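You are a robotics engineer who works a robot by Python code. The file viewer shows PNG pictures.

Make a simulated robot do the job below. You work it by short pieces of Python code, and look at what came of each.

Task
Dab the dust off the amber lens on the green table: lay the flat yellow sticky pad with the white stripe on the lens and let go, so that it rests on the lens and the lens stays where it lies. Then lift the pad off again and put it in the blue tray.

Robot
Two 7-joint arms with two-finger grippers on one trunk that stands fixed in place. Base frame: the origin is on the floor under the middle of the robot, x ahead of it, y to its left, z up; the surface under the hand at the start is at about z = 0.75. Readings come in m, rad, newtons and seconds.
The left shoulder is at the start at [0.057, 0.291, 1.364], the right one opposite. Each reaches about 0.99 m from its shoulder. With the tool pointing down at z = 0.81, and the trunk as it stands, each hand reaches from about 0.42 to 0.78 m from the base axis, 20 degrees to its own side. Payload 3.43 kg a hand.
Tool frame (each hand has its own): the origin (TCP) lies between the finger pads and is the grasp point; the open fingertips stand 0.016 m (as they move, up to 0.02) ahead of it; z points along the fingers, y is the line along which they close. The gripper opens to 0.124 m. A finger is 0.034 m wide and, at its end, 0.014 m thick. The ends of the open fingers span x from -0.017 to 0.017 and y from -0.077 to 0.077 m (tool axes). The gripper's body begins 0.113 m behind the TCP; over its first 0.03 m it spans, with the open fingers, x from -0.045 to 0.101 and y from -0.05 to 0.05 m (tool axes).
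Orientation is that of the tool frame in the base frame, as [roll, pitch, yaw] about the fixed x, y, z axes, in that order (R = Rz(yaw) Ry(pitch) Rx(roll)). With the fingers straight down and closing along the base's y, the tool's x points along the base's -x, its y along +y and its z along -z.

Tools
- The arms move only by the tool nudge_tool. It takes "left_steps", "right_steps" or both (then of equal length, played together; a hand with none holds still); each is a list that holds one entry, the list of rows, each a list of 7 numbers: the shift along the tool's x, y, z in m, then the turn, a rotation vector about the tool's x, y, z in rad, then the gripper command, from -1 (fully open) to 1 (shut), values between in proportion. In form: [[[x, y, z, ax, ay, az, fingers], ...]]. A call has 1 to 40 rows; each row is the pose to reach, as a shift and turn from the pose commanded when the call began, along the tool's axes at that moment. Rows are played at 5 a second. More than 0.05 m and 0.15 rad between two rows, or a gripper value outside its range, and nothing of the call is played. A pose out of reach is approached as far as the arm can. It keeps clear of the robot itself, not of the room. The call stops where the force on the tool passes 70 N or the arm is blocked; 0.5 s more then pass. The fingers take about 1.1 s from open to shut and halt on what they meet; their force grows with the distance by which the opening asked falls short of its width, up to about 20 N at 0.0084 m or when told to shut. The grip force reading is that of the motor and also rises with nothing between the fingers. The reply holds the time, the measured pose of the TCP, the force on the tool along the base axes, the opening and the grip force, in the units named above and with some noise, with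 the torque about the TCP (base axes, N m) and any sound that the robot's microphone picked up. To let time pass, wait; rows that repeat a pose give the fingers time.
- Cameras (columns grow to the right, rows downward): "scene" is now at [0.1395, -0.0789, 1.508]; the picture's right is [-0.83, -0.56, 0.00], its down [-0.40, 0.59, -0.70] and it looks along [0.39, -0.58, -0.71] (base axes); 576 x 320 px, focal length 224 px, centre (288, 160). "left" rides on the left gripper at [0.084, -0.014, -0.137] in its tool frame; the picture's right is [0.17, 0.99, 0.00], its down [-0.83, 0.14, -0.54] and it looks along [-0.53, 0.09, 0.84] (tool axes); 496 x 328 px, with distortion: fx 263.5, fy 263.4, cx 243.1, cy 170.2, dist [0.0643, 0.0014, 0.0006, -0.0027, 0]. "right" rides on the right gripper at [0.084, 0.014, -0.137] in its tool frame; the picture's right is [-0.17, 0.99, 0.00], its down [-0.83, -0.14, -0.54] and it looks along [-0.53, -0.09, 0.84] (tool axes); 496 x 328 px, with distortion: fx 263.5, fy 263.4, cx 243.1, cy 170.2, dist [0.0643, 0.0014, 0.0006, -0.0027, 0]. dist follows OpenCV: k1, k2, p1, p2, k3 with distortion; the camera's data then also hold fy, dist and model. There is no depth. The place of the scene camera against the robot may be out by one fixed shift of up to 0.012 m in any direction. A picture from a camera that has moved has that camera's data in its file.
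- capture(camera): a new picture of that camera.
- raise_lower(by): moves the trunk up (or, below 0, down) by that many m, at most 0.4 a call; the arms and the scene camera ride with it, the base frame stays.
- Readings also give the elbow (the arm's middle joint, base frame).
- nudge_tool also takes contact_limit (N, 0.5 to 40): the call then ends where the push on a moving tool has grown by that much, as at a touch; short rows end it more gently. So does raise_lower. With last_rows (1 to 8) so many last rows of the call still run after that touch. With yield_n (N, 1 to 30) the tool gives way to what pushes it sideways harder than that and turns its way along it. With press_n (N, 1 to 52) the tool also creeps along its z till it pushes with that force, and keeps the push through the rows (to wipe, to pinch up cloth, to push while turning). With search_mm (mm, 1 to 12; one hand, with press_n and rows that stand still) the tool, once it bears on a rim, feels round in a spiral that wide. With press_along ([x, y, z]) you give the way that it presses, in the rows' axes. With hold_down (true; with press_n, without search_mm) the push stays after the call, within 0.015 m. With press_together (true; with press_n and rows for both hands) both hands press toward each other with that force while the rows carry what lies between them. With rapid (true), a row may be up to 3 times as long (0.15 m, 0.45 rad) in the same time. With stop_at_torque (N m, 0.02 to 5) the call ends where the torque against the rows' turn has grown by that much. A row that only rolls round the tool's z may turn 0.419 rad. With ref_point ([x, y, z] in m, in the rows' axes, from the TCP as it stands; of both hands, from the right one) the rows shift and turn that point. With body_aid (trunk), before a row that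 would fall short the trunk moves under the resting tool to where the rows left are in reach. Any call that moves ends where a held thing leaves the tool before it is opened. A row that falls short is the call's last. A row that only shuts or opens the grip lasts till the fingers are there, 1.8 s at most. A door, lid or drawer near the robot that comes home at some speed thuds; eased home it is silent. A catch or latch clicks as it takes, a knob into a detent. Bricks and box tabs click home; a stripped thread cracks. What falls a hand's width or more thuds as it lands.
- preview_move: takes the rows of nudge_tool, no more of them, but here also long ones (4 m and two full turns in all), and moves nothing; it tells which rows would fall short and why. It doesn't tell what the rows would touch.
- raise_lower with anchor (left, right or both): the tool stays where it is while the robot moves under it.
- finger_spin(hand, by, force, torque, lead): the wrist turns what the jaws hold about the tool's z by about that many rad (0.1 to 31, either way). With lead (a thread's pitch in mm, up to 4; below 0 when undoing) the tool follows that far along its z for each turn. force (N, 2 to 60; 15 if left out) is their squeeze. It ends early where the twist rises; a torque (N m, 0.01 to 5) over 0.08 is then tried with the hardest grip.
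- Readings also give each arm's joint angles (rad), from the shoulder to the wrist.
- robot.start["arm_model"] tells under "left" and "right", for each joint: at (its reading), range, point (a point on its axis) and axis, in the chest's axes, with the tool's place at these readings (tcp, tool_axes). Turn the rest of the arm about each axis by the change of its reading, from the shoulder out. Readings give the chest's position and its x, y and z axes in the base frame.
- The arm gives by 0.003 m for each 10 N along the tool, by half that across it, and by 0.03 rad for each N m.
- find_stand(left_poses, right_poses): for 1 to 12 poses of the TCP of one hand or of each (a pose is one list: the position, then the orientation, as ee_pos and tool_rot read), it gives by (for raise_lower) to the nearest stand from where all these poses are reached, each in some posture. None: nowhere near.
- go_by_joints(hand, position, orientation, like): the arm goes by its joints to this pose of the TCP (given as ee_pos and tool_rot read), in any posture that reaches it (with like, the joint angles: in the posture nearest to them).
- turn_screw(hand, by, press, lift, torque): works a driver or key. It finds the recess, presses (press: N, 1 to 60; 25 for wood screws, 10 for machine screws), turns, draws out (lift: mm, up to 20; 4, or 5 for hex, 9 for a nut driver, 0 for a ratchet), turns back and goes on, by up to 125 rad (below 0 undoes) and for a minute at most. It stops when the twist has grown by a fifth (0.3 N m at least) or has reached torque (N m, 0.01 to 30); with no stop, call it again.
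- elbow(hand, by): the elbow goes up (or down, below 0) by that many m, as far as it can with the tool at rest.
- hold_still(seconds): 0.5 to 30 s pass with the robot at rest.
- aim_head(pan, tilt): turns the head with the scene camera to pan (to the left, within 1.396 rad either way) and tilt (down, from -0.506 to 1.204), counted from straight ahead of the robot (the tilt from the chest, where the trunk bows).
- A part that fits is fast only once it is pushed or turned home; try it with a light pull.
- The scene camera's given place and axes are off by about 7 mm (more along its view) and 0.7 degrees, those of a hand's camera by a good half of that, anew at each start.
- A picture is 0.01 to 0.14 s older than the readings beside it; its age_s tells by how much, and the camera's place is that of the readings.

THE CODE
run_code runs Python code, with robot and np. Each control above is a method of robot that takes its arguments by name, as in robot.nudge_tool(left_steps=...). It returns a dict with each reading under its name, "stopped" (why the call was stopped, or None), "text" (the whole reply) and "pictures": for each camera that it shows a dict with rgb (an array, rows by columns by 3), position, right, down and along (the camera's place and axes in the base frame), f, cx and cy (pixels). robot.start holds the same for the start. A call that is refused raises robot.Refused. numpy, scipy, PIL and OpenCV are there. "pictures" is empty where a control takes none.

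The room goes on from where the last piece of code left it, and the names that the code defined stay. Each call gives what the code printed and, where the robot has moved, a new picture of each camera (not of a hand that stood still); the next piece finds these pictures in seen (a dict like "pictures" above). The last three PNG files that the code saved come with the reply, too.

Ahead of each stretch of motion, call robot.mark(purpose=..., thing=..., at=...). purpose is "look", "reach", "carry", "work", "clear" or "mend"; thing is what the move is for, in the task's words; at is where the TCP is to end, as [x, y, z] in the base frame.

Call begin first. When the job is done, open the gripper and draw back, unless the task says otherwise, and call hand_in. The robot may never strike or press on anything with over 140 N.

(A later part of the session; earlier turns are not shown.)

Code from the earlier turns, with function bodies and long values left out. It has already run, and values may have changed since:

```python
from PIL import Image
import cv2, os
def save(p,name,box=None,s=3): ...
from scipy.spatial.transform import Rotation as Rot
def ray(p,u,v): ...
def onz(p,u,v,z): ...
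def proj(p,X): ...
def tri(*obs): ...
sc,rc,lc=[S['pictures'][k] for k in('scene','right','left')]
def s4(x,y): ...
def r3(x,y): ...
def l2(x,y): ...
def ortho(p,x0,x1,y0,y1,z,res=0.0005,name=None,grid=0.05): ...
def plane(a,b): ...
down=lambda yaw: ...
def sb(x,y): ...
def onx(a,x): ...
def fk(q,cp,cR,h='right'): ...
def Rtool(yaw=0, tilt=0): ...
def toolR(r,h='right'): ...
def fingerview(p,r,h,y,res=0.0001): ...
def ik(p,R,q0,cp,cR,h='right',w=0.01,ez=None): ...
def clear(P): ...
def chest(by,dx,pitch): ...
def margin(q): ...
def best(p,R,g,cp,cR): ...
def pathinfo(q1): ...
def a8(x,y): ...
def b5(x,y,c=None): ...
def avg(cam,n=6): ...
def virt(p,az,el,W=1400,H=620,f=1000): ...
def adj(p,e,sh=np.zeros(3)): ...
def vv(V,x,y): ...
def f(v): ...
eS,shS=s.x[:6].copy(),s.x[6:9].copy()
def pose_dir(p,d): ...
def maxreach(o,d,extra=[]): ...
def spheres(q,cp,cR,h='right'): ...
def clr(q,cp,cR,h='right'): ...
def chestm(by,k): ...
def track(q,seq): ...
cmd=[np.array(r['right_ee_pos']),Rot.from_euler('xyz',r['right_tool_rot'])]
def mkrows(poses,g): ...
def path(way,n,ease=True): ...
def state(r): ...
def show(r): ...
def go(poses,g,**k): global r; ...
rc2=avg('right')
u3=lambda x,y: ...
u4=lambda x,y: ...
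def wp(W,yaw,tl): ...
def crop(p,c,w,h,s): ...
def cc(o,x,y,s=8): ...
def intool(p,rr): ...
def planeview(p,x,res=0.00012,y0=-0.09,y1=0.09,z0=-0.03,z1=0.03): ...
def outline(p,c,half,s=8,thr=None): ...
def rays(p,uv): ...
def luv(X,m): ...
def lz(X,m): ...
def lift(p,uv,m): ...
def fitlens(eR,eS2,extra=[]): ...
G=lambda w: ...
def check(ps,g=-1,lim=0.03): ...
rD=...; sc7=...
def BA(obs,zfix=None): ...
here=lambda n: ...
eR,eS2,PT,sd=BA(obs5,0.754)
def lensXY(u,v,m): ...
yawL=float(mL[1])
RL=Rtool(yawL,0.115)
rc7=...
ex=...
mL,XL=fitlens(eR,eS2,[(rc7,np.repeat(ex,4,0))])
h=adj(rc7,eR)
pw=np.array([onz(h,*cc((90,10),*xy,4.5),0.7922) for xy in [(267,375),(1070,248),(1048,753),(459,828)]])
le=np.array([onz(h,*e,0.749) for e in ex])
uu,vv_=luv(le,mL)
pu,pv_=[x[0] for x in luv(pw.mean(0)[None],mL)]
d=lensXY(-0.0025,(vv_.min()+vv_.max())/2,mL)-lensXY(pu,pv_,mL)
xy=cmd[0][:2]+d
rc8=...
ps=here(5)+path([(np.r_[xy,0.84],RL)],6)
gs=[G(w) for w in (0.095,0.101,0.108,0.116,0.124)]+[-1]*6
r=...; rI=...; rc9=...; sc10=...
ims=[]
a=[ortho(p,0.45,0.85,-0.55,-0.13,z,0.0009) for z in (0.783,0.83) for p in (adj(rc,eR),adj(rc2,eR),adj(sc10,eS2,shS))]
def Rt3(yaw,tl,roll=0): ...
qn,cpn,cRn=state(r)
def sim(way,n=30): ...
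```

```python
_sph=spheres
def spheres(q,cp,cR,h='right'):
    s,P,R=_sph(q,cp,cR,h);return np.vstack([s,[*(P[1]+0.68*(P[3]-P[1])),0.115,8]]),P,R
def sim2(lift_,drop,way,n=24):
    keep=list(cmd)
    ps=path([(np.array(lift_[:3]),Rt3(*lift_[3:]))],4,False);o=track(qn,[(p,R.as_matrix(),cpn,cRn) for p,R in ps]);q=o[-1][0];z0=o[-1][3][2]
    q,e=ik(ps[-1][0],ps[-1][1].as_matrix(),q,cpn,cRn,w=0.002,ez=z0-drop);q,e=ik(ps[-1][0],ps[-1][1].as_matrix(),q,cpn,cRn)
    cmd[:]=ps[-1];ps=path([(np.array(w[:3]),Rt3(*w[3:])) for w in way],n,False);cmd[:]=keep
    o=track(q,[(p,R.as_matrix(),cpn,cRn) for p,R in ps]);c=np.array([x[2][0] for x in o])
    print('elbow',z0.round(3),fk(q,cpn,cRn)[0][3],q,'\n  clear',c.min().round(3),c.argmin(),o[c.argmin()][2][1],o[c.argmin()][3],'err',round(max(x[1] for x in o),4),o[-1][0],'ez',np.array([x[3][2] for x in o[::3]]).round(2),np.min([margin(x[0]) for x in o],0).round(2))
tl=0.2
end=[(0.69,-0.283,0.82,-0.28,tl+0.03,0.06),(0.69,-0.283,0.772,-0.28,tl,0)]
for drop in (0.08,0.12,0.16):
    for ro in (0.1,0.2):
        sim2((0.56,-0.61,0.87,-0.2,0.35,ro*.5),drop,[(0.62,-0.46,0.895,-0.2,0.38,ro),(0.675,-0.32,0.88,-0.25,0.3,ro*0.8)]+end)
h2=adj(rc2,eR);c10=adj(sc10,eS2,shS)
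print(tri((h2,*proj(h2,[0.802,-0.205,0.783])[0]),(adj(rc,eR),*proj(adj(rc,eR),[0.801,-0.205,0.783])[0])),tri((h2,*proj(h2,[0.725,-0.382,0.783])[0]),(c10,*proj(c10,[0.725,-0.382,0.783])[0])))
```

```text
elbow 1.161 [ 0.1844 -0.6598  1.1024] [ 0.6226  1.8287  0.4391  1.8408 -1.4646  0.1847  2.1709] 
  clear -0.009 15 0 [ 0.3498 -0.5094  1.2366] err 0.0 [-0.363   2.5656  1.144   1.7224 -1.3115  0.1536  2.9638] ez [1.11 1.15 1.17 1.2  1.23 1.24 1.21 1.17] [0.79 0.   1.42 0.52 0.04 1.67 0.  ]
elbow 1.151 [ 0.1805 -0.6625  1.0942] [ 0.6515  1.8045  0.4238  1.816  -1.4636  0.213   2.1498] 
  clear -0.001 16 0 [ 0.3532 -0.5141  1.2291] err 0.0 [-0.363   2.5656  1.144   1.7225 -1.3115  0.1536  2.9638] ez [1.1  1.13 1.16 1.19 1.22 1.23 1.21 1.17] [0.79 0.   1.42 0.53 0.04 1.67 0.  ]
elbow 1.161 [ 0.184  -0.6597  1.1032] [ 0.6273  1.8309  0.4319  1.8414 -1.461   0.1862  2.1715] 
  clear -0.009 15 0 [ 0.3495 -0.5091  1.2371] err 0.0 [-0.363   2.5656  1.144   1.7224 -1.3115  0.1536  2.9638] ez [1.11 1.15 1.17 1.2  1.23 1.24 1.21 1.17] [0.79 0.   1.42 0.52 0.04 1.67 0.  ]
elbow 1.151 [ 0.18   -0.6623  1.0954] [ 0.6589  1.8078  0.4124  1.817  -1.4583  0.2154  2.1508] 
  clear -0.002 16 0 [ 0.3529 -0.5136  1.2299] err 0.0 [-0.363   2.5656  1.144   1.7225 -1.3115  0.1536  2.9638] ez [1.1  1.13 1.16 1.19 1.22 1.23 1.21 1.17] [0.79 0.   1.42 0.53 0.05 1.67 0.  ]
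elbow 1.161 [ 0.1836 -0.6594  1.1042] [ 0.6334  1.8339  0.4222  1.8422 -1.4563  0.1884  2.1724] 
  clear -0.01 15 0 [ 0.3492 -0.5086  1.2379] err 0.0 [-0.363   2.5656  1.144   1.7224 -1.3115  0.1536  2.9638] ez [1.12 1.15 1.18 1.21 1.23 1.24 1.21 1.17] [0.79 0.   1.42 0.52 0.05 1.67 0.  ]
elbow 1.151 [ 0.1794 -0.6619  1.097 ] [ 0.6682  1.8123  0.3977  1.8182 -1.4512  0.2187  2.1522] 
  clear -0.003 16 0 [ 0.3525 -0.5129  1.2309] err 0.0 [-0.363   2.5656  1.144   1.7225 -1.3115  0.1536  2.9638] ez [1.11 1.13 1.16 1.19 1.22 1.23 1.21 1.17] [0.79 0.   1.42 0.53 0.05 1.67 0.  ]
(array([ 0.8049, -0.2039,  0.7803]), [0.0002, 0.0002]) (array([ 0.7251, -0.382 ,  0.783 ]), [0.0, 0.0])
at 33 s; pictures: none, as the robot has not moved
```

```python
def sim3(way1,drop,way,n=16):
    keep=list(cmd)
    ps=path([(np.array(w[:3]),Rt3(*w[3:])) for w in way1],12,False);o=track(qn,[(p,R.as_matrix(),cpn,cRn) for p,R in ps]);q=o[-1][0];e0=o[-1][3];c1=min(x[2][0] for x in o)
    if drop: q,e=ik(ps[-1][0],ps[-1][1].as_matrix(),q,cpn,cRn,w=0.002,ez=e0[2]-drop);q,e=ik(ps[-1][0],ps[-1][1].as_matrix(),q,cpn,cRn)
    cmd[:]=ps[-1];ps=path([(np.array(w[:3]),Rt3(*w[3:])) for w in way],n,False);cmd[:]=keep
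    o=track(q,[(p,R.as_matrix(),cpn,cRn) for p,R in ps]);c=np.array([x[2][0] for x in o])
    print('first',round(c1,3),e0,'->',fk(q,cpn,cRn)[0][3],q,'\n  clear',c.min().round(3),c.argmin(),o[c.argmin()][2][1],o[c.argmin()][3],'err',round(max(x[1] for x in o),4),'ez',np.array([x[3][2] for x in o[::2]]).round(2),np.min([margin(x[0]) for x in o],0).round(2))
for ro in (0.15,0.3):
  for drop in (0,0.1):
    print('roll',ro,'drop',drop)
    sim3([(0.57,-0.61,0.865,-0.2,0.3,ro*.4),(0.615,-0.52,0.888,-0.2,0.35,ro)],drop,[(0.645,-0.42,0.888,-0.2,0.35,ro),(0.68,-0.31,0.865,-0.25,0.3,ro)]+end)
    sim3([(0.62,-0.62,0.83,-0.2,0.3,ro*.3),(0.70,-0.54,0.865,-0.2,0.4,ro)],drop,[(0.72,-0.43,0.87,-0.2,0.4,ro),(0.70,-0.32,0.85,-0.25,0.3,ro)]+end)
```

```text
roll 0.15 drop 0
first 0.071 [ 0.2209 -0.6124  1.1948] -> [ 0.2209 -0.6124  1.1948] [ 0.5123  2.1276  0.334   1.8848 -1.052   0.3747  2.4792] 
  clear -0.02 8 0 [ 0.3375 -0.5079  1.248 ] err 0.0 ez [1.2  1.22 1.23 1.24 1.25 1.21 1.19 1.15] [0.79 0.   1.42 0.56 0.15 1.64 0.  ]
first 0.054 [ 0.2855 -0.592   1.1902] -> [ 0.2855 -0.592   1.1902] [ 0.2339  2.211   0.4204  1.641  -0.8965  0.3667  2.4266] 
  clear -0.001 9 0 [ 0.3656 -0.5016  1.2292] err 0.0 ez [1.2  1.21 1.21 1.22 1.23 1.23 1.19 1.15] [0.79 0.   1.42 0.68 0.15 1.65 0.  ]
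roll 0.15 drop 0.1
first 0.071 [ 0.2209 -0.6124  1.1948] -> [ 0.2501 -0.6447  1.1067] [ 0.079   1.9112  1.0462  1.8314 -1.4661  0.2153  2.3786] 
  clear 0.057 10 0 [ 0.3956 -0.5229  1.171 ] err 0.0 ez [1.12 1.13 1.15 1.16 1.17 1.17 1.17 1.15] [0.79 0.   1.42 0.6  0.03 1.78 0.02]
first 0.054 [ 0.2855 -0.592   1.1902] -> [ 0.3066 -0.627   1.0909] [-0.2476  2.0075  1.2692  1.5522 -1.3838  0.1193  2.2298] 
  clear 0.056 14 7 [ 0.4503 -0.4878  1.1181] err 0.0 ez [1.1  1.1  1.11 1.12 1.13 1.13 1.13 1.12] [0.7  0.02 1.22 0.75 0.03 1.87 0.06]
roll 0.3 drop 0
first 0.089 [ 0.2051 -0.6326  1.1646] -> [ 0.2051 -0.6326  1.1646] [ 0.5595  2.0259  0.3133  1.8445 -1.0307  0.4425  2.4455] 
  clear 0.006 7 0 [ 0.3127 -0.5507  1.2246] err 0.0001 ez [1.17 1.19 1.21 1.22 1.22 1.19 1.18 1.16] [0.79 0.   1.42 0.56 0.15 1.58 0.  ]
first 0.085 [ 0.2708 -0.6117  1.1678] -> [ 0.2708 -0.6117  1.1678] [ 0.2413  2.1235  0.43    1.6048 -0.8499  0.448   2.4123] 
  clear 0.018 9 0 [ 0.3516 -0.5343  1.2096] err 0.0 ez [1.17 1.18 1.19 1.2  1.21 1.21 1.19 1.16] [0.79 0.   1.42 0.65 0.15 1.58 0.  ]
roll 0.3 drop 0.1
first 0.089 [ 0.2051 -0.6326  1.1646] -> [ 0.2382 -0.6569  1.0733] [-0.0597  1.8184  1.2359  1.7841 -1.4661  0.2678  2.3306] 
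  clear 0.058 15 7 [ 0.452  -0.4777  1.1291] err 0.0 ez [1.08 1.09 1.11 1.12 1.13 1.14 1.15 1.14] [0.77 0.   1.28 0.6  0.03 1.74 0.04]
first 0.085 [ 0.2708 -0.6117  1.1678] -> [ 0.2938 -0.6384  1.0687] [-0.3404  1.942   1.3956  1.5099 -1.3559  0.1981  2.1941] 
  clear 0.057 14 7 [ 0.4517 -0.4901  1.1107] err 0.0 ez [1.07 1.08 1.09 1.09 1.09 1.11 1.12 1.11] [0.68 0.03 1.1  0.71 0.   1.82 0.07]
at 33 s; pictures: none, as the robot has not moved
```

```python
TC=np.array([0.7075,-0.270]);tv=np.array([np.sin(0.411),np.cos(0.411)]);tu=np.array([np.cos(0.411),-np.sin(0.411)])
for tl in (0.18,0.23,0.28):
  for yaw in (-0.28,-0.34):
    c=TC-0.009*tv-0.001*tu+0.002*tu
    way=[(0.59,-0.615,0.85,-0.2,0.3,0.06),(0.65,-0.53,0.882,-0.2,0.38,0.18),(0.68,-0.42,0.882,-0.2,0.38,0.18),(0.70,-0.315,0.86,-0.25,0.33,0.15),(*c,0.81,yaw,tl+0.02,0.04),(*c,0.772,yaw,tl,0)]
    ps=path([(np.array(w[:3]),Rt3(*w[3:])) for w in way],30,False)
    q,e=ik(ps[-1][0],ps[-1][1].as_matrix(),np.array([-0.45,2.53,1.3,1.7,-1.4,0.1,2.92]),cpn,cRn,w=0.002)
    print(tl,yaw,c,q,round(e,4),robot.preview_move(right_steps=mkrows(ps,-1))['text'][:140])
h9=adj(rc9,eR);pw9=np.array([onz(h9,*cc((90,0),*xy_,4.5),0.7775) for xy_ in [(352,297),(993,190),(987,636),(500,704)]]);print(pw9,pw9.mean(0))
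print(np.array([onz(adj(rc8,eR),*cc((90,10),*xy_,4.5),0.7775) for xy_ in [(267,375),(1070,248),(1048,753),(459,828)]]).mean(0))
```

```text
0.18 -0.28 [ 0.7048 -0.2787] [-0.5019  2.5656  1.3523  1.6087 -1.4661  0.0905  2.8702] 0.0014 every row is in reach
0.18 -0.34 [ 0.7048 -0.2787] [-0.4986  2.5656  1.3467  1.6135 -1.4661  0.0895  2.9333] 0.0038 right hand would fall short: row 30 (row 30: joint 2, 5 at its end (1 is at the shoulder); short by 0.016 m and 0.035 rad; another posture o
0.23 -0.28 [ 0.7048 -0.2787] [-0.4558  2.5652  1.2812  1.669  -1.405   0.0694  2.9253] 0.0 every row is in reach
0.23 -0.34 [ 0.7048 -0.2787] [-0.4989  2.5656  1.3504  1.6536 -1.4661  0.0372  2.9732] 0.0006 every row is in reach
0.28 -0.28 [ 0.7048 -0.2787] [-0.4531  2.5534  1.281   1.7216 -1.395   0.0124  2.9656] 0.0 every row is in reach
0.28 -0.34 [ 0.7048 -0.2787] [-0.5044  2.5564  1.3604  1.6951 -1.4661 -0.018   3.002 ] 0.002 every row is in reach
[[ 0.4878 -0.6758  0.7775]
 [ 0.5107 -0.58    0.7775]
 [ 0.588  -0.5985  0.7775]
 [ 0.5663 -0.6925  0.7775]] [ 0.5382 -0.6367  0.7775]
[ 0.5373 -0.6363  0.7775]
at 33 s; pictures: scene
```

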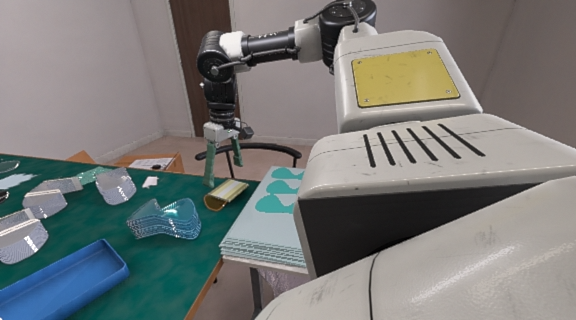

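```python
R2=Rtool(yawL,0.23)
ps=path([(np.r_[xy,0.7903],R2)],10)
gs=np.r_[np.linspace(-1,G(0.112),7),[G(0.112)]*3]
if check(ps,gs):
    robot.mark(purpose="reach",thing="yellow sticky pad",at=[float(xy[0]),float(xy[1]),0.7905])
    go(ps,gs,contact_limit=2.0);rc10=avg('right');sc11=avg('scene');save(rc10,'r.png',(90,10,400,240),4.5);save(sc11,'s.png',(180,140,280,225),10)
    pw=np.array(pw9);print(Rot.from_euler('xyz',r['right_tool_rot']).inv().apply(pw-r['right_ee_pos']))
```

```text
clear [0.088 0.093 0.097 0.102 0.107 0.112 0.117 0.121 0.124 0.126] err 0.0 end [ 0.6306  1.9787  0.0247  1.8268 -1.1602  0.2388  2.177 ] [ 0.1915 -0.6442  1.1441] every row is in reach
t 35.9 stopped None
  right_ee_pos [0.5414, -0.6395, 0.7927]
  right_tool_rot [-3.14, 0.231, 2.921]
  right_contact_force [-0.5, 0.5, 0.7]
  right_torque [0.01, 0.05, 0.01]
  right_grip_width 0.112
  right_finger_force 0.0
  right_joint angles [0.628, 1.981, 0.033, 1.831, -1.166, 0.237, 2.182]
  right_elbow [0.1907, -0.6437, 1.1463]
  chest position [0.1266, -0.0003, 1.0093]
  pitch 0.75 clear (np.float64(0.12541596947907568), 8)
["right joints allow a turn about the tool's z of: [0.873, -5.411]"]
[[ 0.0467 -0.0471  0.0047]
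 [ 0.0453  0.0514  0.0049]
 [-0.0321  0.0503  0.0231]
 [-0.0315 -0.0462  0.0231]]
at 36 s; pictures: scene, right, r.png, s.png
```

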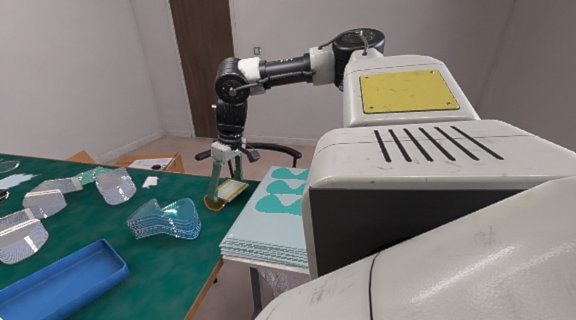

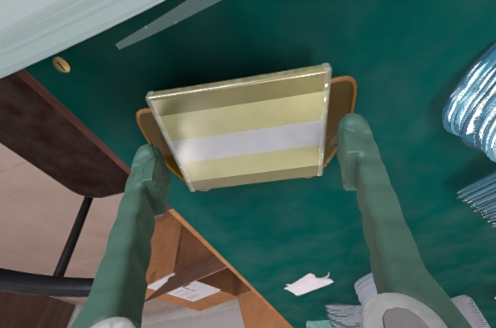

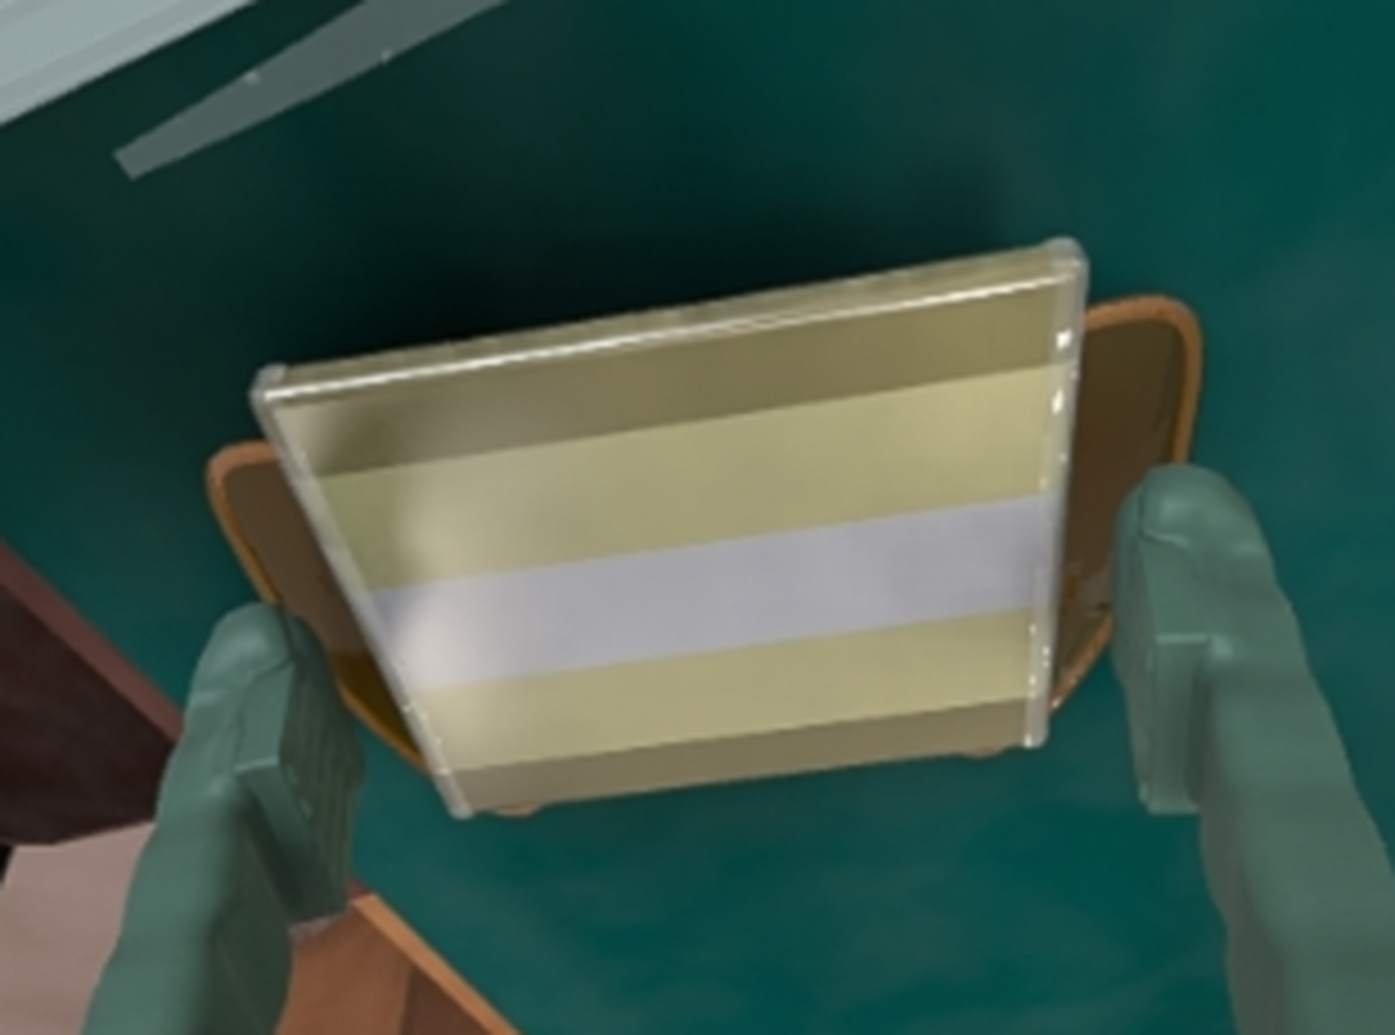

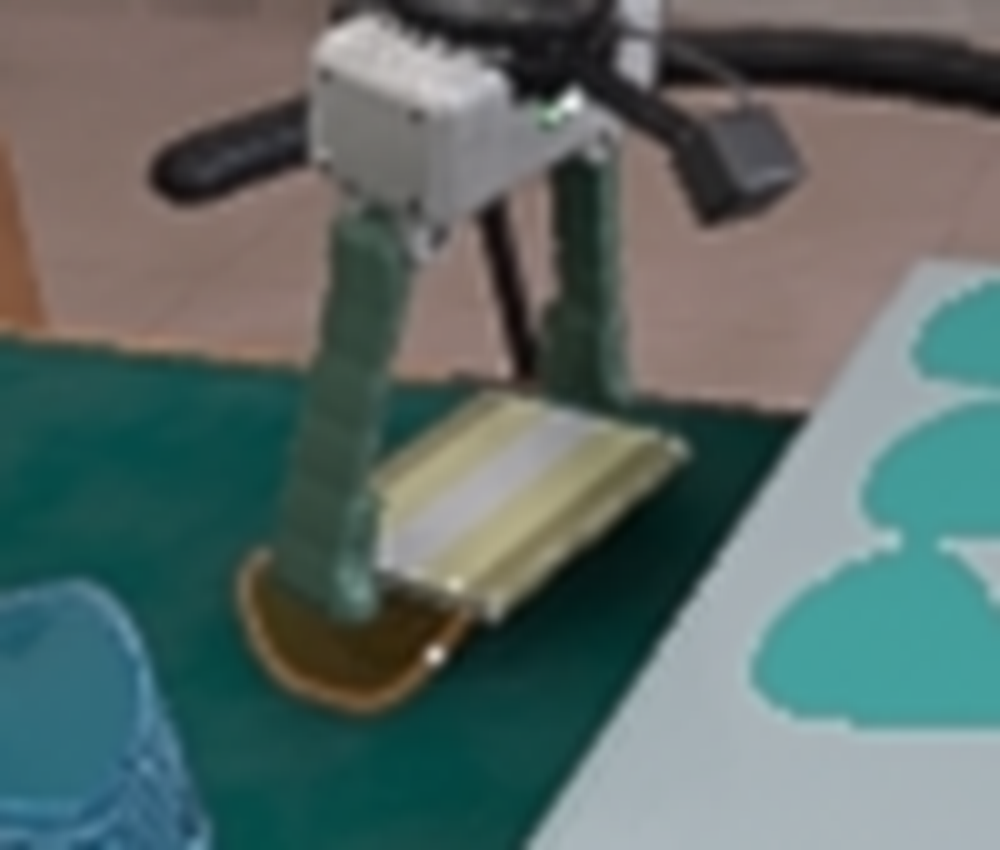

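```python
go([(cmd[0]+[0,0.0002,-0.0013],R2)]*5,[G(w) for w in (0.105,0.099,0.094,0.089,0.089)]);rJ=r;rc11=avg('right');sc12=avg('scene');save(rc11,'r.png',(90,10,400,240),4.5);save(sc12,'s.png',(180,140,280,225),10)
```

```text
t 37.2 stopped None
  right_ee_pos [0.5419, -0.6382, 0.791]
  right_tool_rot [-3.14, 0.231, 2.921]
  right_contact_force [-0.1, -0.3, -0.2]
  right_torque [0.02, -0.01, 0.0]
  right_grip_width 0.0972
  right_finger_force 17.7
  right_joint angles [0.625, 1.979, 0.033, 1.831, -1.164, 0.236, 2.182]
  right_elbow [0.1917, -0.6439, 1.1446]
  chest position [0.1267, -0.0003, 1.0093]
  pitch 0.75 clear (np.float64(0.12572767448737104), 8)
["right joints allow a turn about the tool's z of: [0.873, -5.411]"]
at 37 s; pictures: scene, right, r.png, s.png
```

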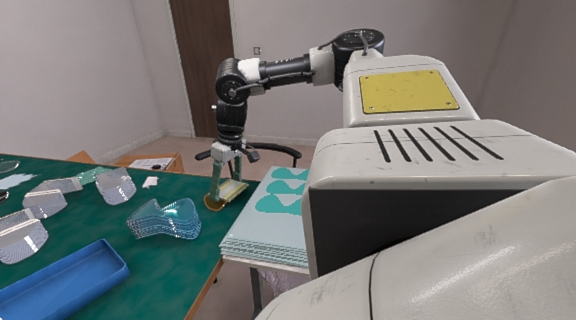

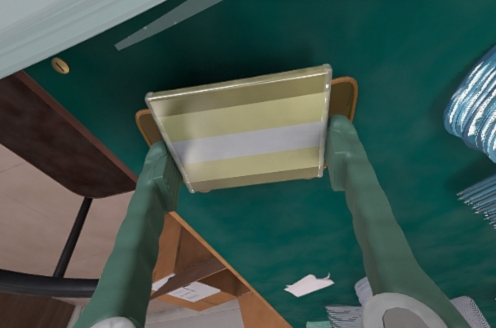

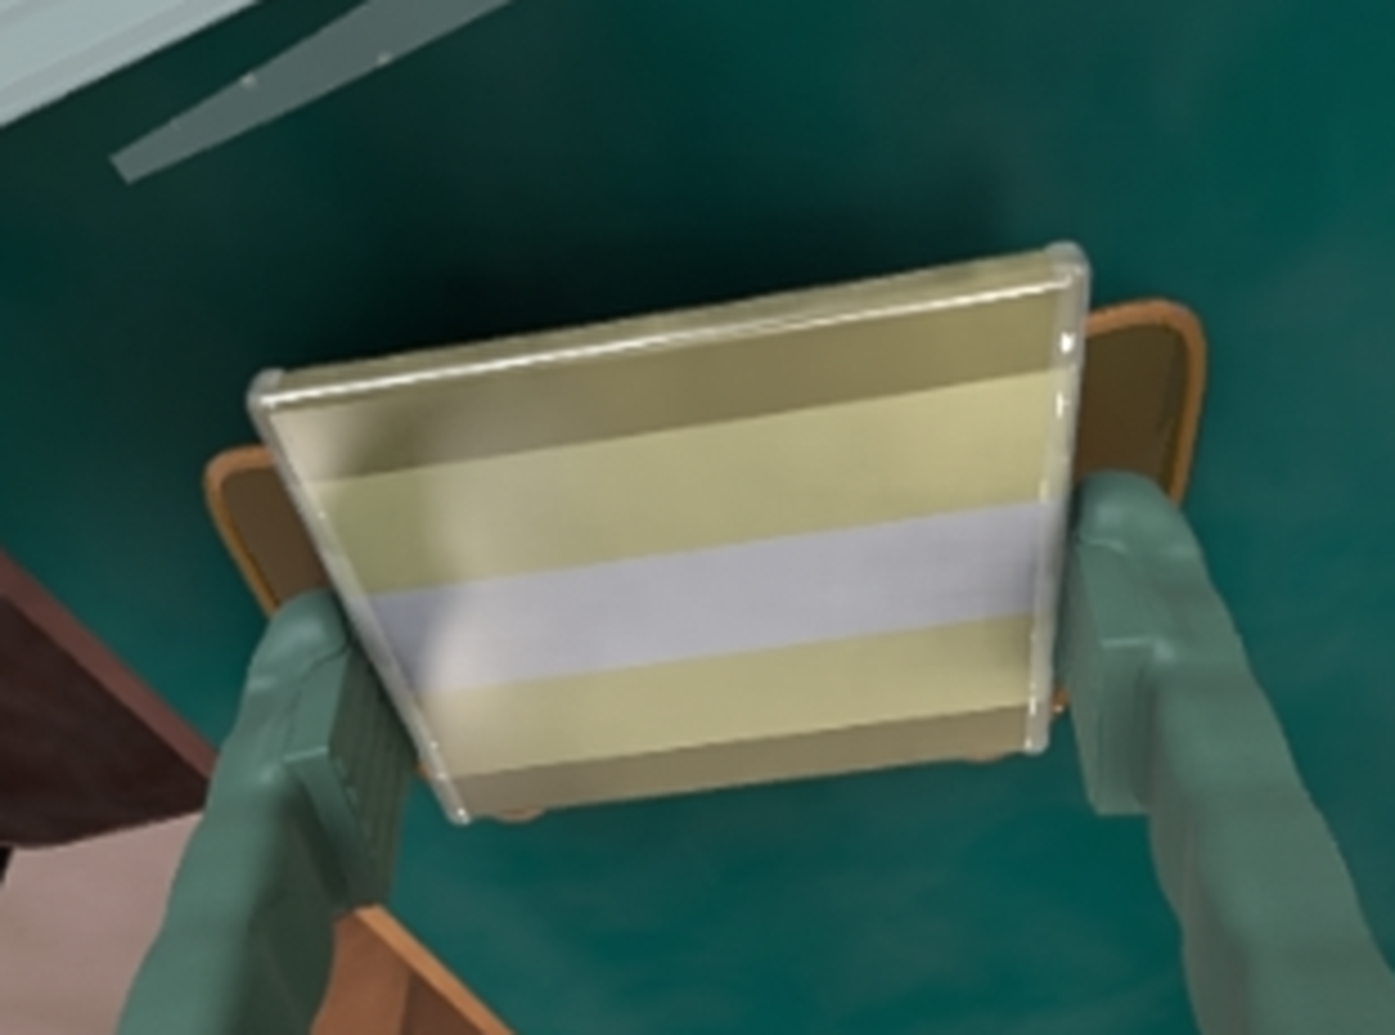

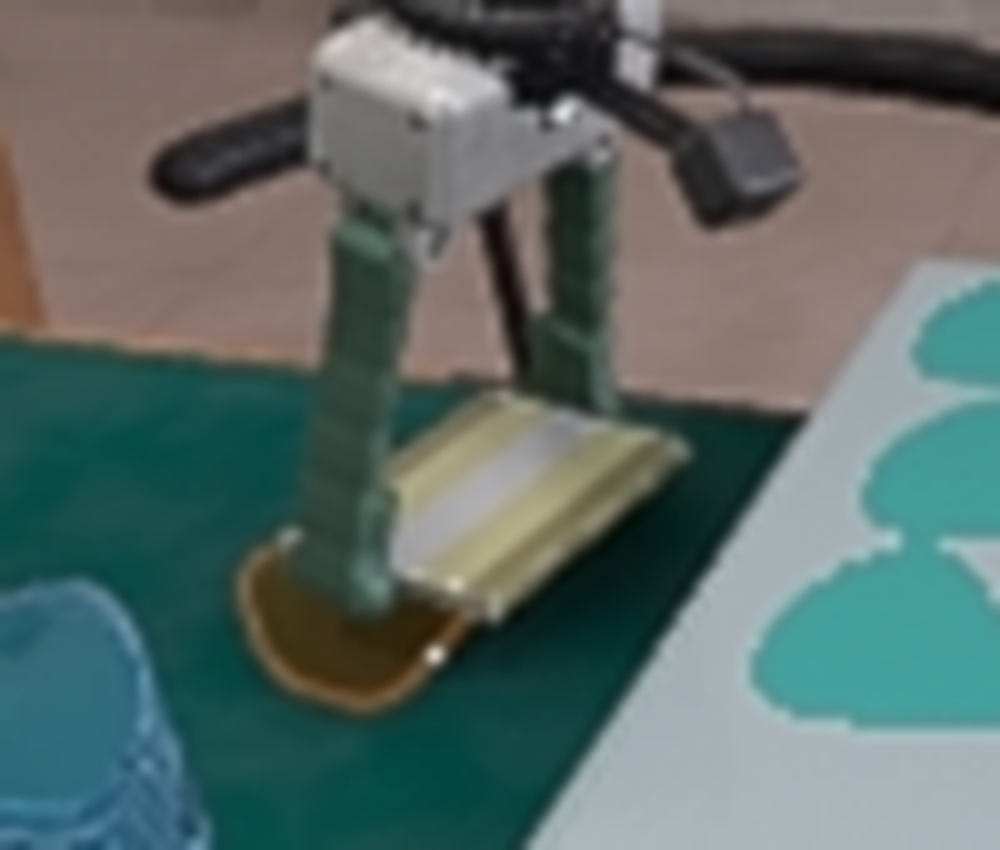

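```python
robot.mark(purpose="carry",thing="yellow sticky pad",at=[0.705,-0.279,0.773])
ps=path([(cmd[0]+[0,0,0.018],R2)],5)
go(ps,G(0.089));sc13=avg('scene');save(sc13,'s.png',(180,140,280,225),10)
qn,cpn,cRn=state(r)
cT=TC-0.009*tv+0.001*tu
way1=[(0.575,-0.62,0.868,-0.21,0.3,0.06),(0.65,-0.53,0.893,-0.2,0.38,0.18)]
way2=[(0.68,-0.42,0.893,-0.2,0.38,0.18),(0.70,-0.315,0.872,-0.25,0.33,0.15),(*cT,0.812,-0.29,0.25,0.04)]
sim3(way1,0.09,way2)
```

```text
t 38.5 stopped None
  right_ee_pos [0.5424, -0.6377, 0.8081]
  right_tool_rot [-3.14, 0.231, 2.921]
  right_contact_force [-0.2, -0.5, -0.3]
  right_torque [0.0, 0.0, -0.01]
  right_grip_width 0.0969
  right_finger_force 0.0
  right_joint angles [0.644, 2.002, 0.044, 1.822, -1.185, 0.269, 2.178]
  right_elbow [0.1917, -0.6406, 1.1538]
  chest position [0.1267, -0.0003, 1.0093]
  pitch 0.75 clear (np.float64(0.12103672972539746), 8)
["right joints allow a turn about the tool's z of: [0.873, -5.411]"]
first 0.07 [ 0.2396 -0.607   1.195 ] -> [ 0.267  -0.6394  1.1057] [-0.0166  1.9422  1.1157  1.7056 -1.4254  0.2063  2.3117] 
  clear 0.061 15 7 [ 0.4416 -0.4773  1.1516] err 0.0 ez [1.11 1.12 1.13 1.15 1.16 1.16 1.16 1.16] [0.85 0.   1.36 0.7  0.06 1.8  0.04]
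at 39 s; pictures: scene, right, s.png
```

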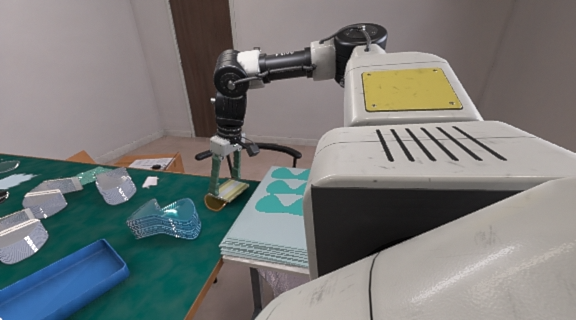

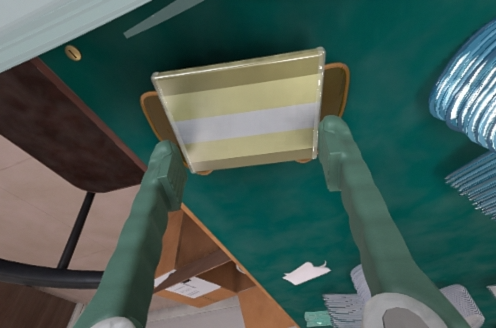

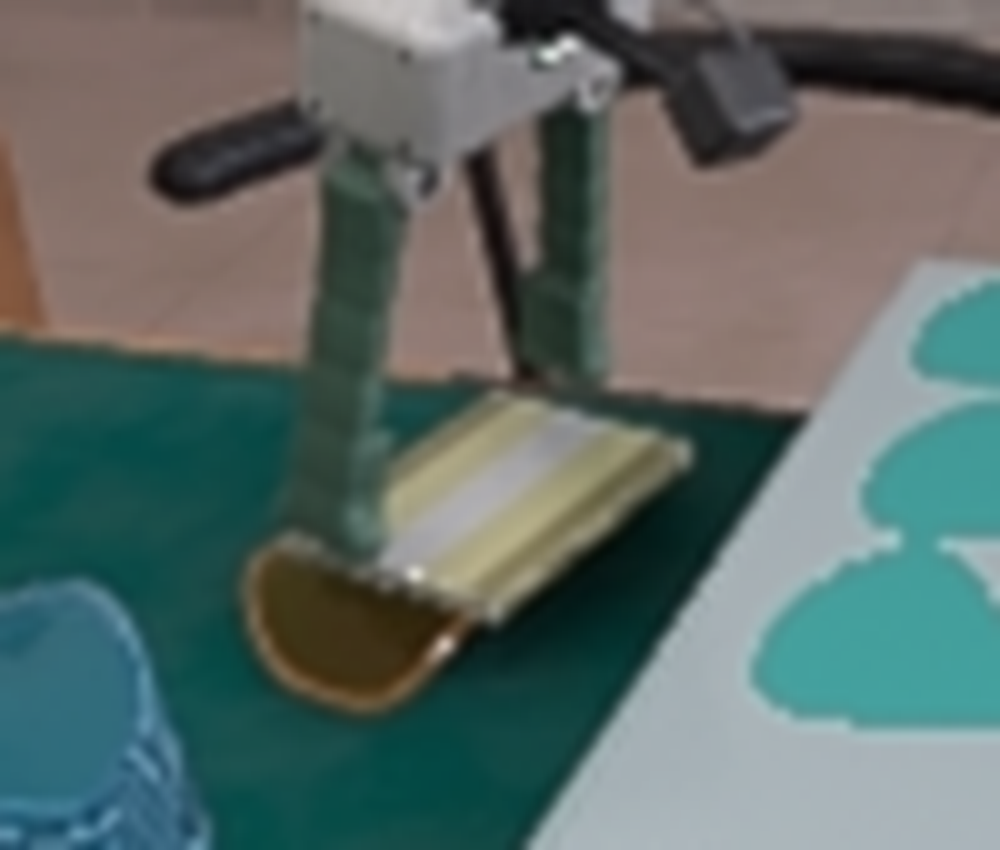

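```python
print(r['text'])
c_=robot.capture(camera='right');print(c_['text'])
rc12=avg('right');save(rc12,'r.png',(90,10,400,240),4.5)
h12=adj(rc12,eR);im=np.array(Image.open('r.png'))
for uv in proj(h12,pw9): cv2.circle(im,tuple(int(x) for x in ((uv-[90,10]+.5)*4.5)),3,(0,0,255),-1)
l9=np.array([onz(h9,*cc((90,0),*q_,4.5),z_) for q_,z_ in [((300,410),.75),((340,368),.752),((330,510),.75),((1050,246),.752),((1106,300),.75),((1100,440),.75),((540,728),.765),((945,672),.765)]])
for uv in proj(h12,l9): cv2.circle(im,tuple(int(x) for x in ((uv-[90,10]+.5)*4.5)),3,(255,0,0),-1)
Image.fromarray(im).save('r.png')
if r['pictures']:
    print({k:v['age_s'] for k,v in r['pictures'].items()})
    save(r['pictures']['right'],'a.png',(90,10,400,240),3);save(r['pictures']['scene'],'b.png',(180,140,280,225),8)
```

```text
time_s: 38.5
left_ee_pos: [0.3523, -0.0406, 0.7058]
left_tool_rot: [3.142, -0.003, 3.141]
left_contact_force: [0.4, -0.5, -0.1]
left_torque: [0.03, 0.0, -0.01]
left_grip_width: 0.124
left_finger_force: 0.2
left_joint angles: [2.487, -0.185, -1.567, 2.138, -1.457, 0.126, -2.382]
left_elbow: [0.5083, 0.1874, 1.0555]
right_ee_pos: [0.5424, -0.6377, 0.8081]
right_tool_rot: [-3.14, 0.231, 2.921]
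right_contact_force: [-0.2, -0.5, -0.3]
right_torque: [0.0, 0.0, -0.01]
right_grip_width: 0.0969
right_finger_force: 0.0
right_joint angles: [0.644, 2.002, 0.044, 1.822, -1.185, 0.269, 2.178]
right_elbow: [0.1917, -0.6406, 1.1538]
right joints allow a turn about the tool's z of: [0.873, -5.411]
trunk travel left (down, up): [-0.153, 0.438]
chest position: [0.1267, -0.0003, 1.0093]
chest axes: [[0.7314, 0.0, -0.682], [0.0, 1.0, 0.0], [0.682, 0.0, 0.7314]]
head pan, tilt: [-1.351, 0.452]
taken
at 39 s; pictures: r.png
```

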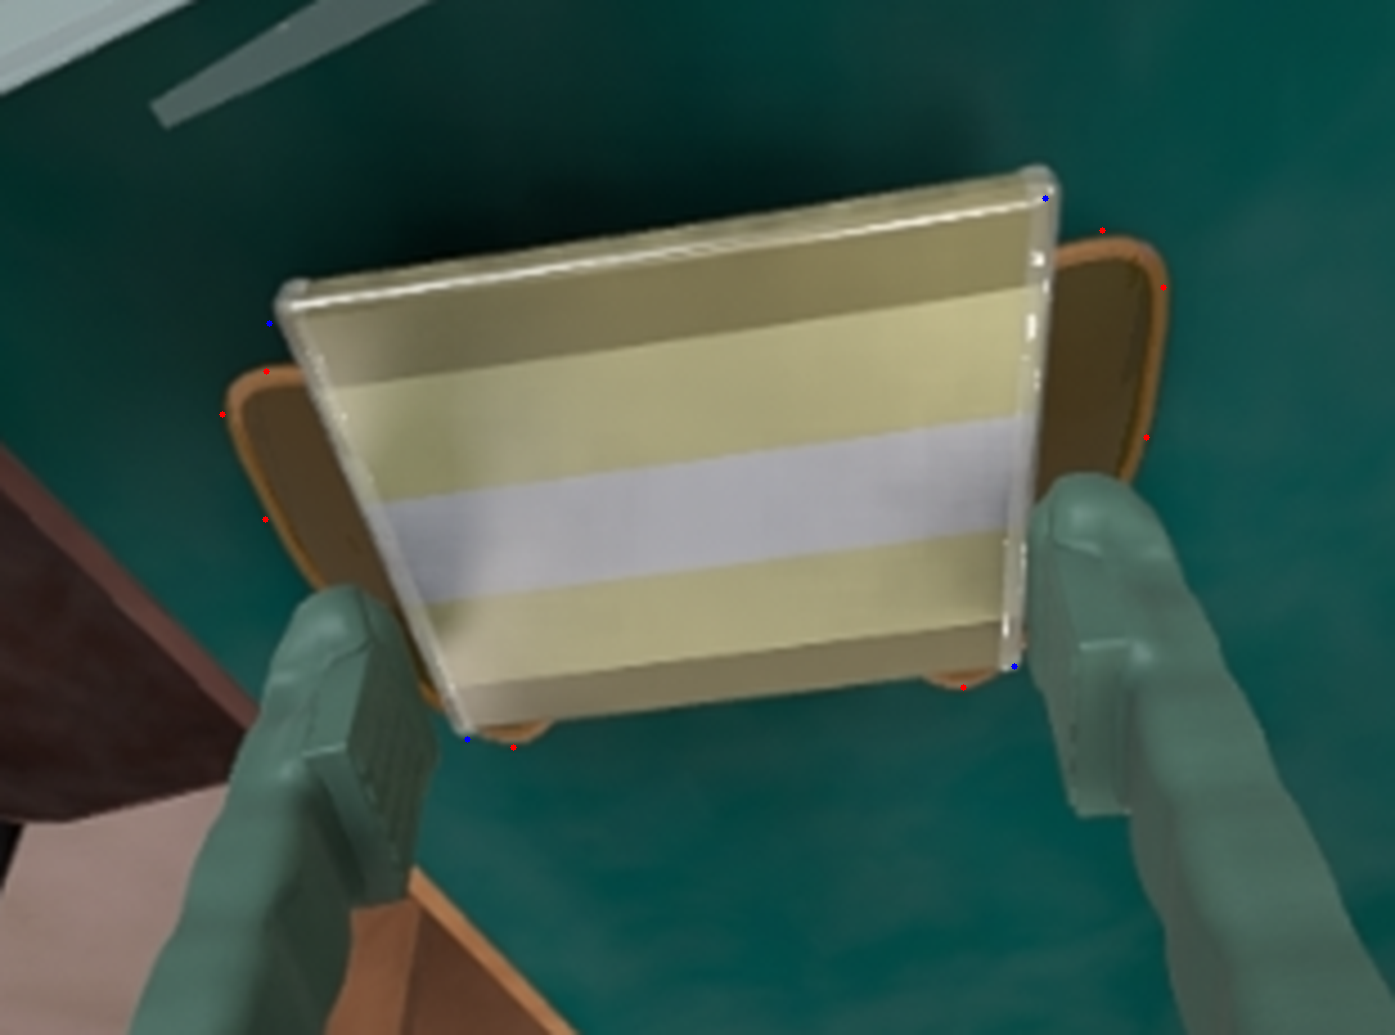

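```python
pw12=np.array([onz(h12,*cc((90,10),*q_,4.5),0.7775) for q_ in [(274,311),(1058,194),(1021,666),(464,738)]])
pw11=np.array([onz(adj(rc11,eR),*cc((90,10),*q_,4.5),0.7775) for q_ in [(247,404),(1090,273),(1049,749),(457,826)]])
ang=lambda p:np.arctan2(-(p[1]+p[2]-p[0]-p[3])[0],(p[1]+p[2]-p[0]-p[3])[1])
print(pw12.mean(0),pw11.mean(0),ang(pw12),ang(pw11))
d=(pw12.mean(0)-pw11.mean(0))[:2];xy2=cmd[0][:2]+d;yaw2=yawL+ang(pw12)-ang(pw11);R3=Rtool(yaw2,0.125)
robot.mark(purpose="mend",thing="yellow sticky pad",at=[float(xy2[0]),float(xy2[1]),0.79])
ps=here(1)+path([(np.r_[xy2,0.7883],R3)],8)
gs=[G(0.108)]+[G(0.114)]*8
if np.linalg.norm(d)<0.005 and check(ps,gs):
    go(ps,gs,contact_limit=2.0)
    if not r['stopped']:
        go(here(5),[G(w) for w in (0.106,0.099,0.094,0.0895,0.0895)])
    rK=r;rc13=avg('right');sc14=avg('scene');save(rc13,'r.png',(90,10,400,240),4.5);save(sc14,'s.png',(180,140,280,225),10)
```

```text
[ 0.538  -0.6357  0.7775] [ 0.5381 -0.6362  0.7775] -0.2407629342630554 -0.22674902963531468
clear [0.122 0.121 0.119 0.116 0.113 0.11  0.107 0.105 0.104] err 0.0 end [ 0.469   2.0605  0.1004  1.739  -1.1635  0.3573  2.1768] [ 0.2231 -0.6293  1.1634] every row is in reach
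t 41.6 stopped None
  right_ee_pos [0.5413, -0.6381, 0.7891]
  right_tool_rot [-3.136, 0.128, 2.904]
  right_contact_force [0.6, 0.0, 0.4]
  right_torque [-0.01, 0.03, 0.0]
  right_grip_width 0.114
  right_finger_force 0.0
  right_joint angles [0.471, 2.061, 0.105, 1.745, -1.166, 0.351, 2.185]
  right_elbow [0.2222, -0.6262, 1.1619]
  chest position [0.1269, -0.0003, 1.0093]
  pitch 0.751 clear (np.float64(0.10379572485396903), 8)
["right joints allow a turn about the tool's z of: [0.873, -5.411]"]
t 42.9 stopped None
  right_ee_pos [0.5413, -0.6381, 0.789]
  right_tool_rot [-3.136, 0.128, 2.904]
  right_contact_force [0.0, -0.3, -0.2]
  right_torque [0.02, 0.04, -0.02]
  right_grip_width 0.0968
  right_finger_force 14.4
  right_joint angles [0.469, 2.061, 0.105, 1.745, -1.164, 0.351, 2.185]
  right_elbow [0.2222, -0.6262, 1.1619]
  chest position [0.1267, -0.0003, 1.0093]
  pitch 0.75 clear (np.float64(0.1038677006347918), 8)
["right joints allow a turn about the tool's z of: [0.873, -5.411]"]
at 43 s; pictures: scene, right, r.png, s.png
```

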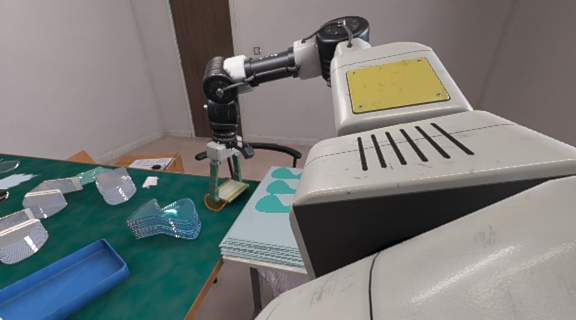

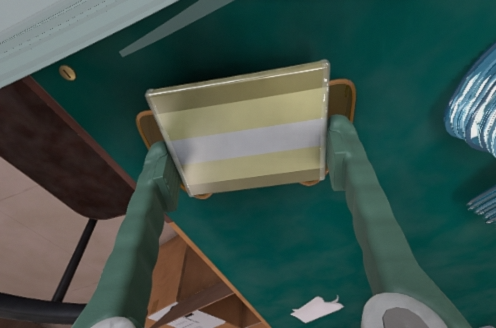

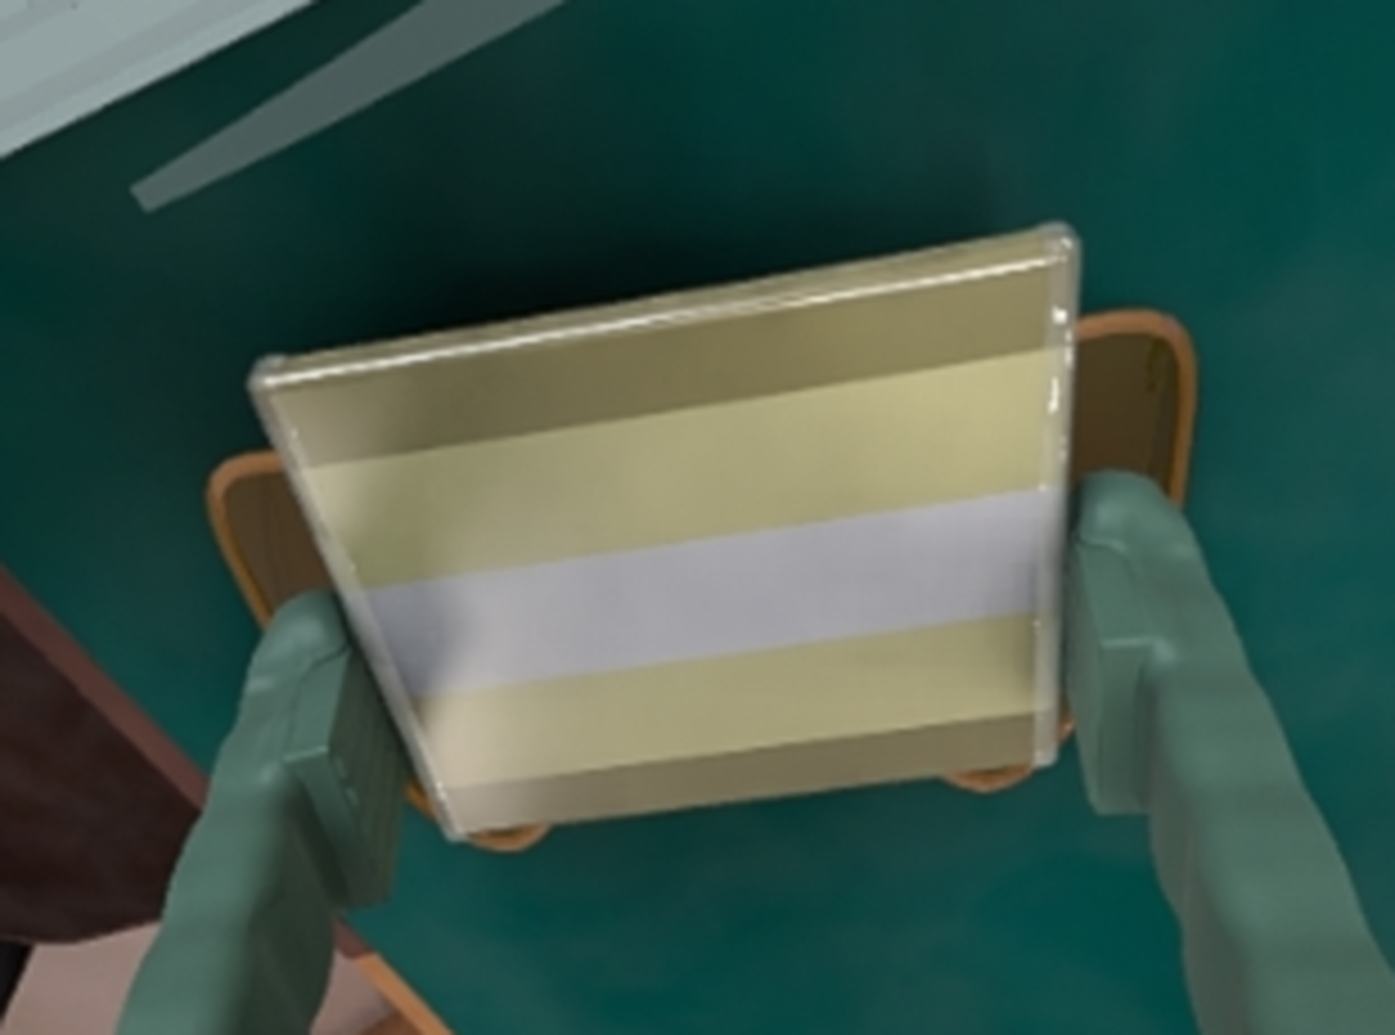

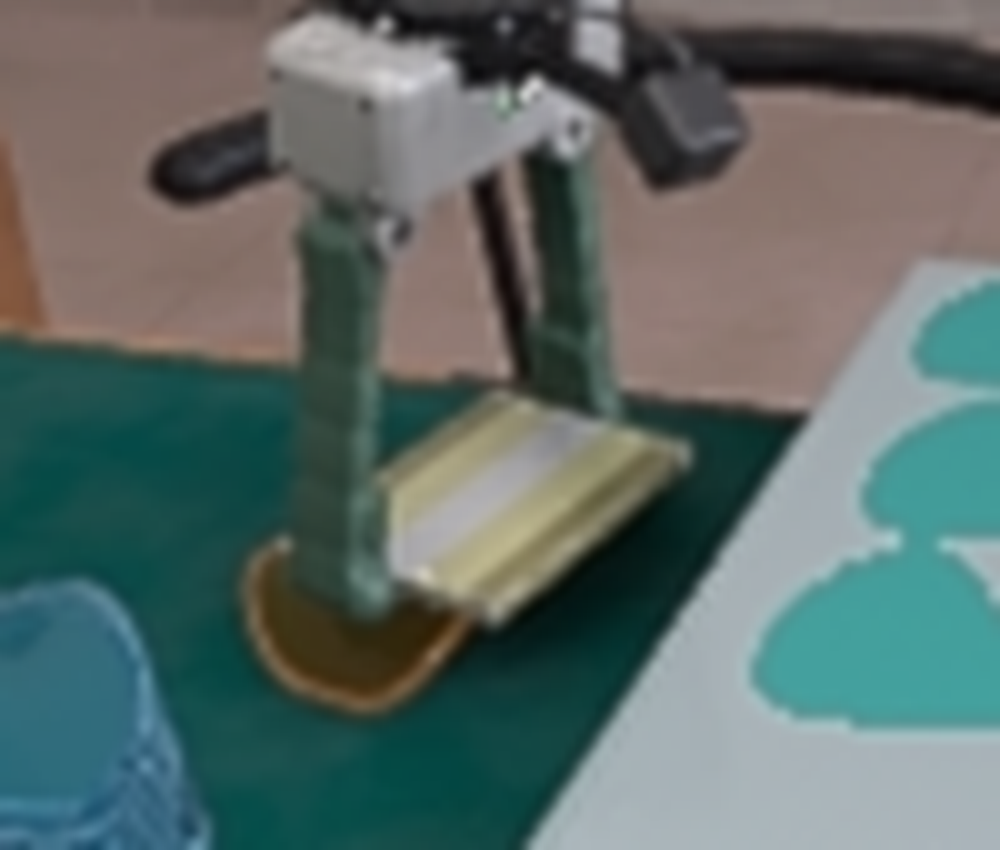

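```python
gH=G(0.0895)
def padshift(a,b):
    out=[]
    for (x,y) in ((150,95),(325,65),(245,140),(255,180)):
        A=cv2.cvtColor(np.asarray(a['rgb']).astype(np.uint8),cv2.COLOR_RGB2GRAY);B=cv2.cvtColor(np.asarray(b['rgb']).astype(np.uint8),cv2.COLOR_RGB2GRAY)
        up=lambda m:cv2.resize(m,None,fx=4,fy=4,interpolation=cv2.INTER_CUBIC)
        m=cv2.matchTemplate(up(B[y-20:y+20,x-20:x+20]),up(A[y-9:y+9,x-9:x+9]),cv2.TM_CCOEFF_NORMED);_,v,_,l=cv2.minMaxLoc(m);out.append((l[0]/4-11,l[1]/4-11,round(v,2)))
    return out[:2]
robot.mark(purpose="carry",thing="yellow sticky pad",at=[0.705,-0.279,0.773])
go(path([(cmd[0]+[0,0,0.02],R3)],6),gH)
r=robot.hold_still(seconds=0.6);print(r['right_grip_width'],r['right_finger_force'],r['right_contact_force'])
rc14=avg('right',3);print(padshift(rc13,rc14));sc15=avg('scene');save(sc15,'s.png',(180,140,280,225),10)
```

```text
t 44.4 stopped None
  right_ee_pos [0.5426, -0.6379, 0.8101]
  right_tool_rot [-3.136, 0.128, 2.904]
  right_contact_force [0.1, -0.2, 0.0]
  right_torque [0.0, -0.02, 0.0]
  right_grip_width 0.0968
  right_finger_force 14.2
  right_joint angles [0.499, 2.084, 0.11, 1.733, -1.194, 0.387, 2.175]
  right_elbow [0.2195, -0.6241, 1.1738]
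  chest position [0.1267, -0.0003, 1.0093]
  pitch 0.75 clear (np.float64(0.09893524989829451), 8)
["right joints allow a turn about the tool's z of: [0.873, -5.411]"]
0.0968 14.2 [-0.6, 0.3, -0.2]
[(-0.25, 0.0, 0.98), (0.0, 0.0, 0.97)]
at 45 s; pictures: scene, right, s.png
```

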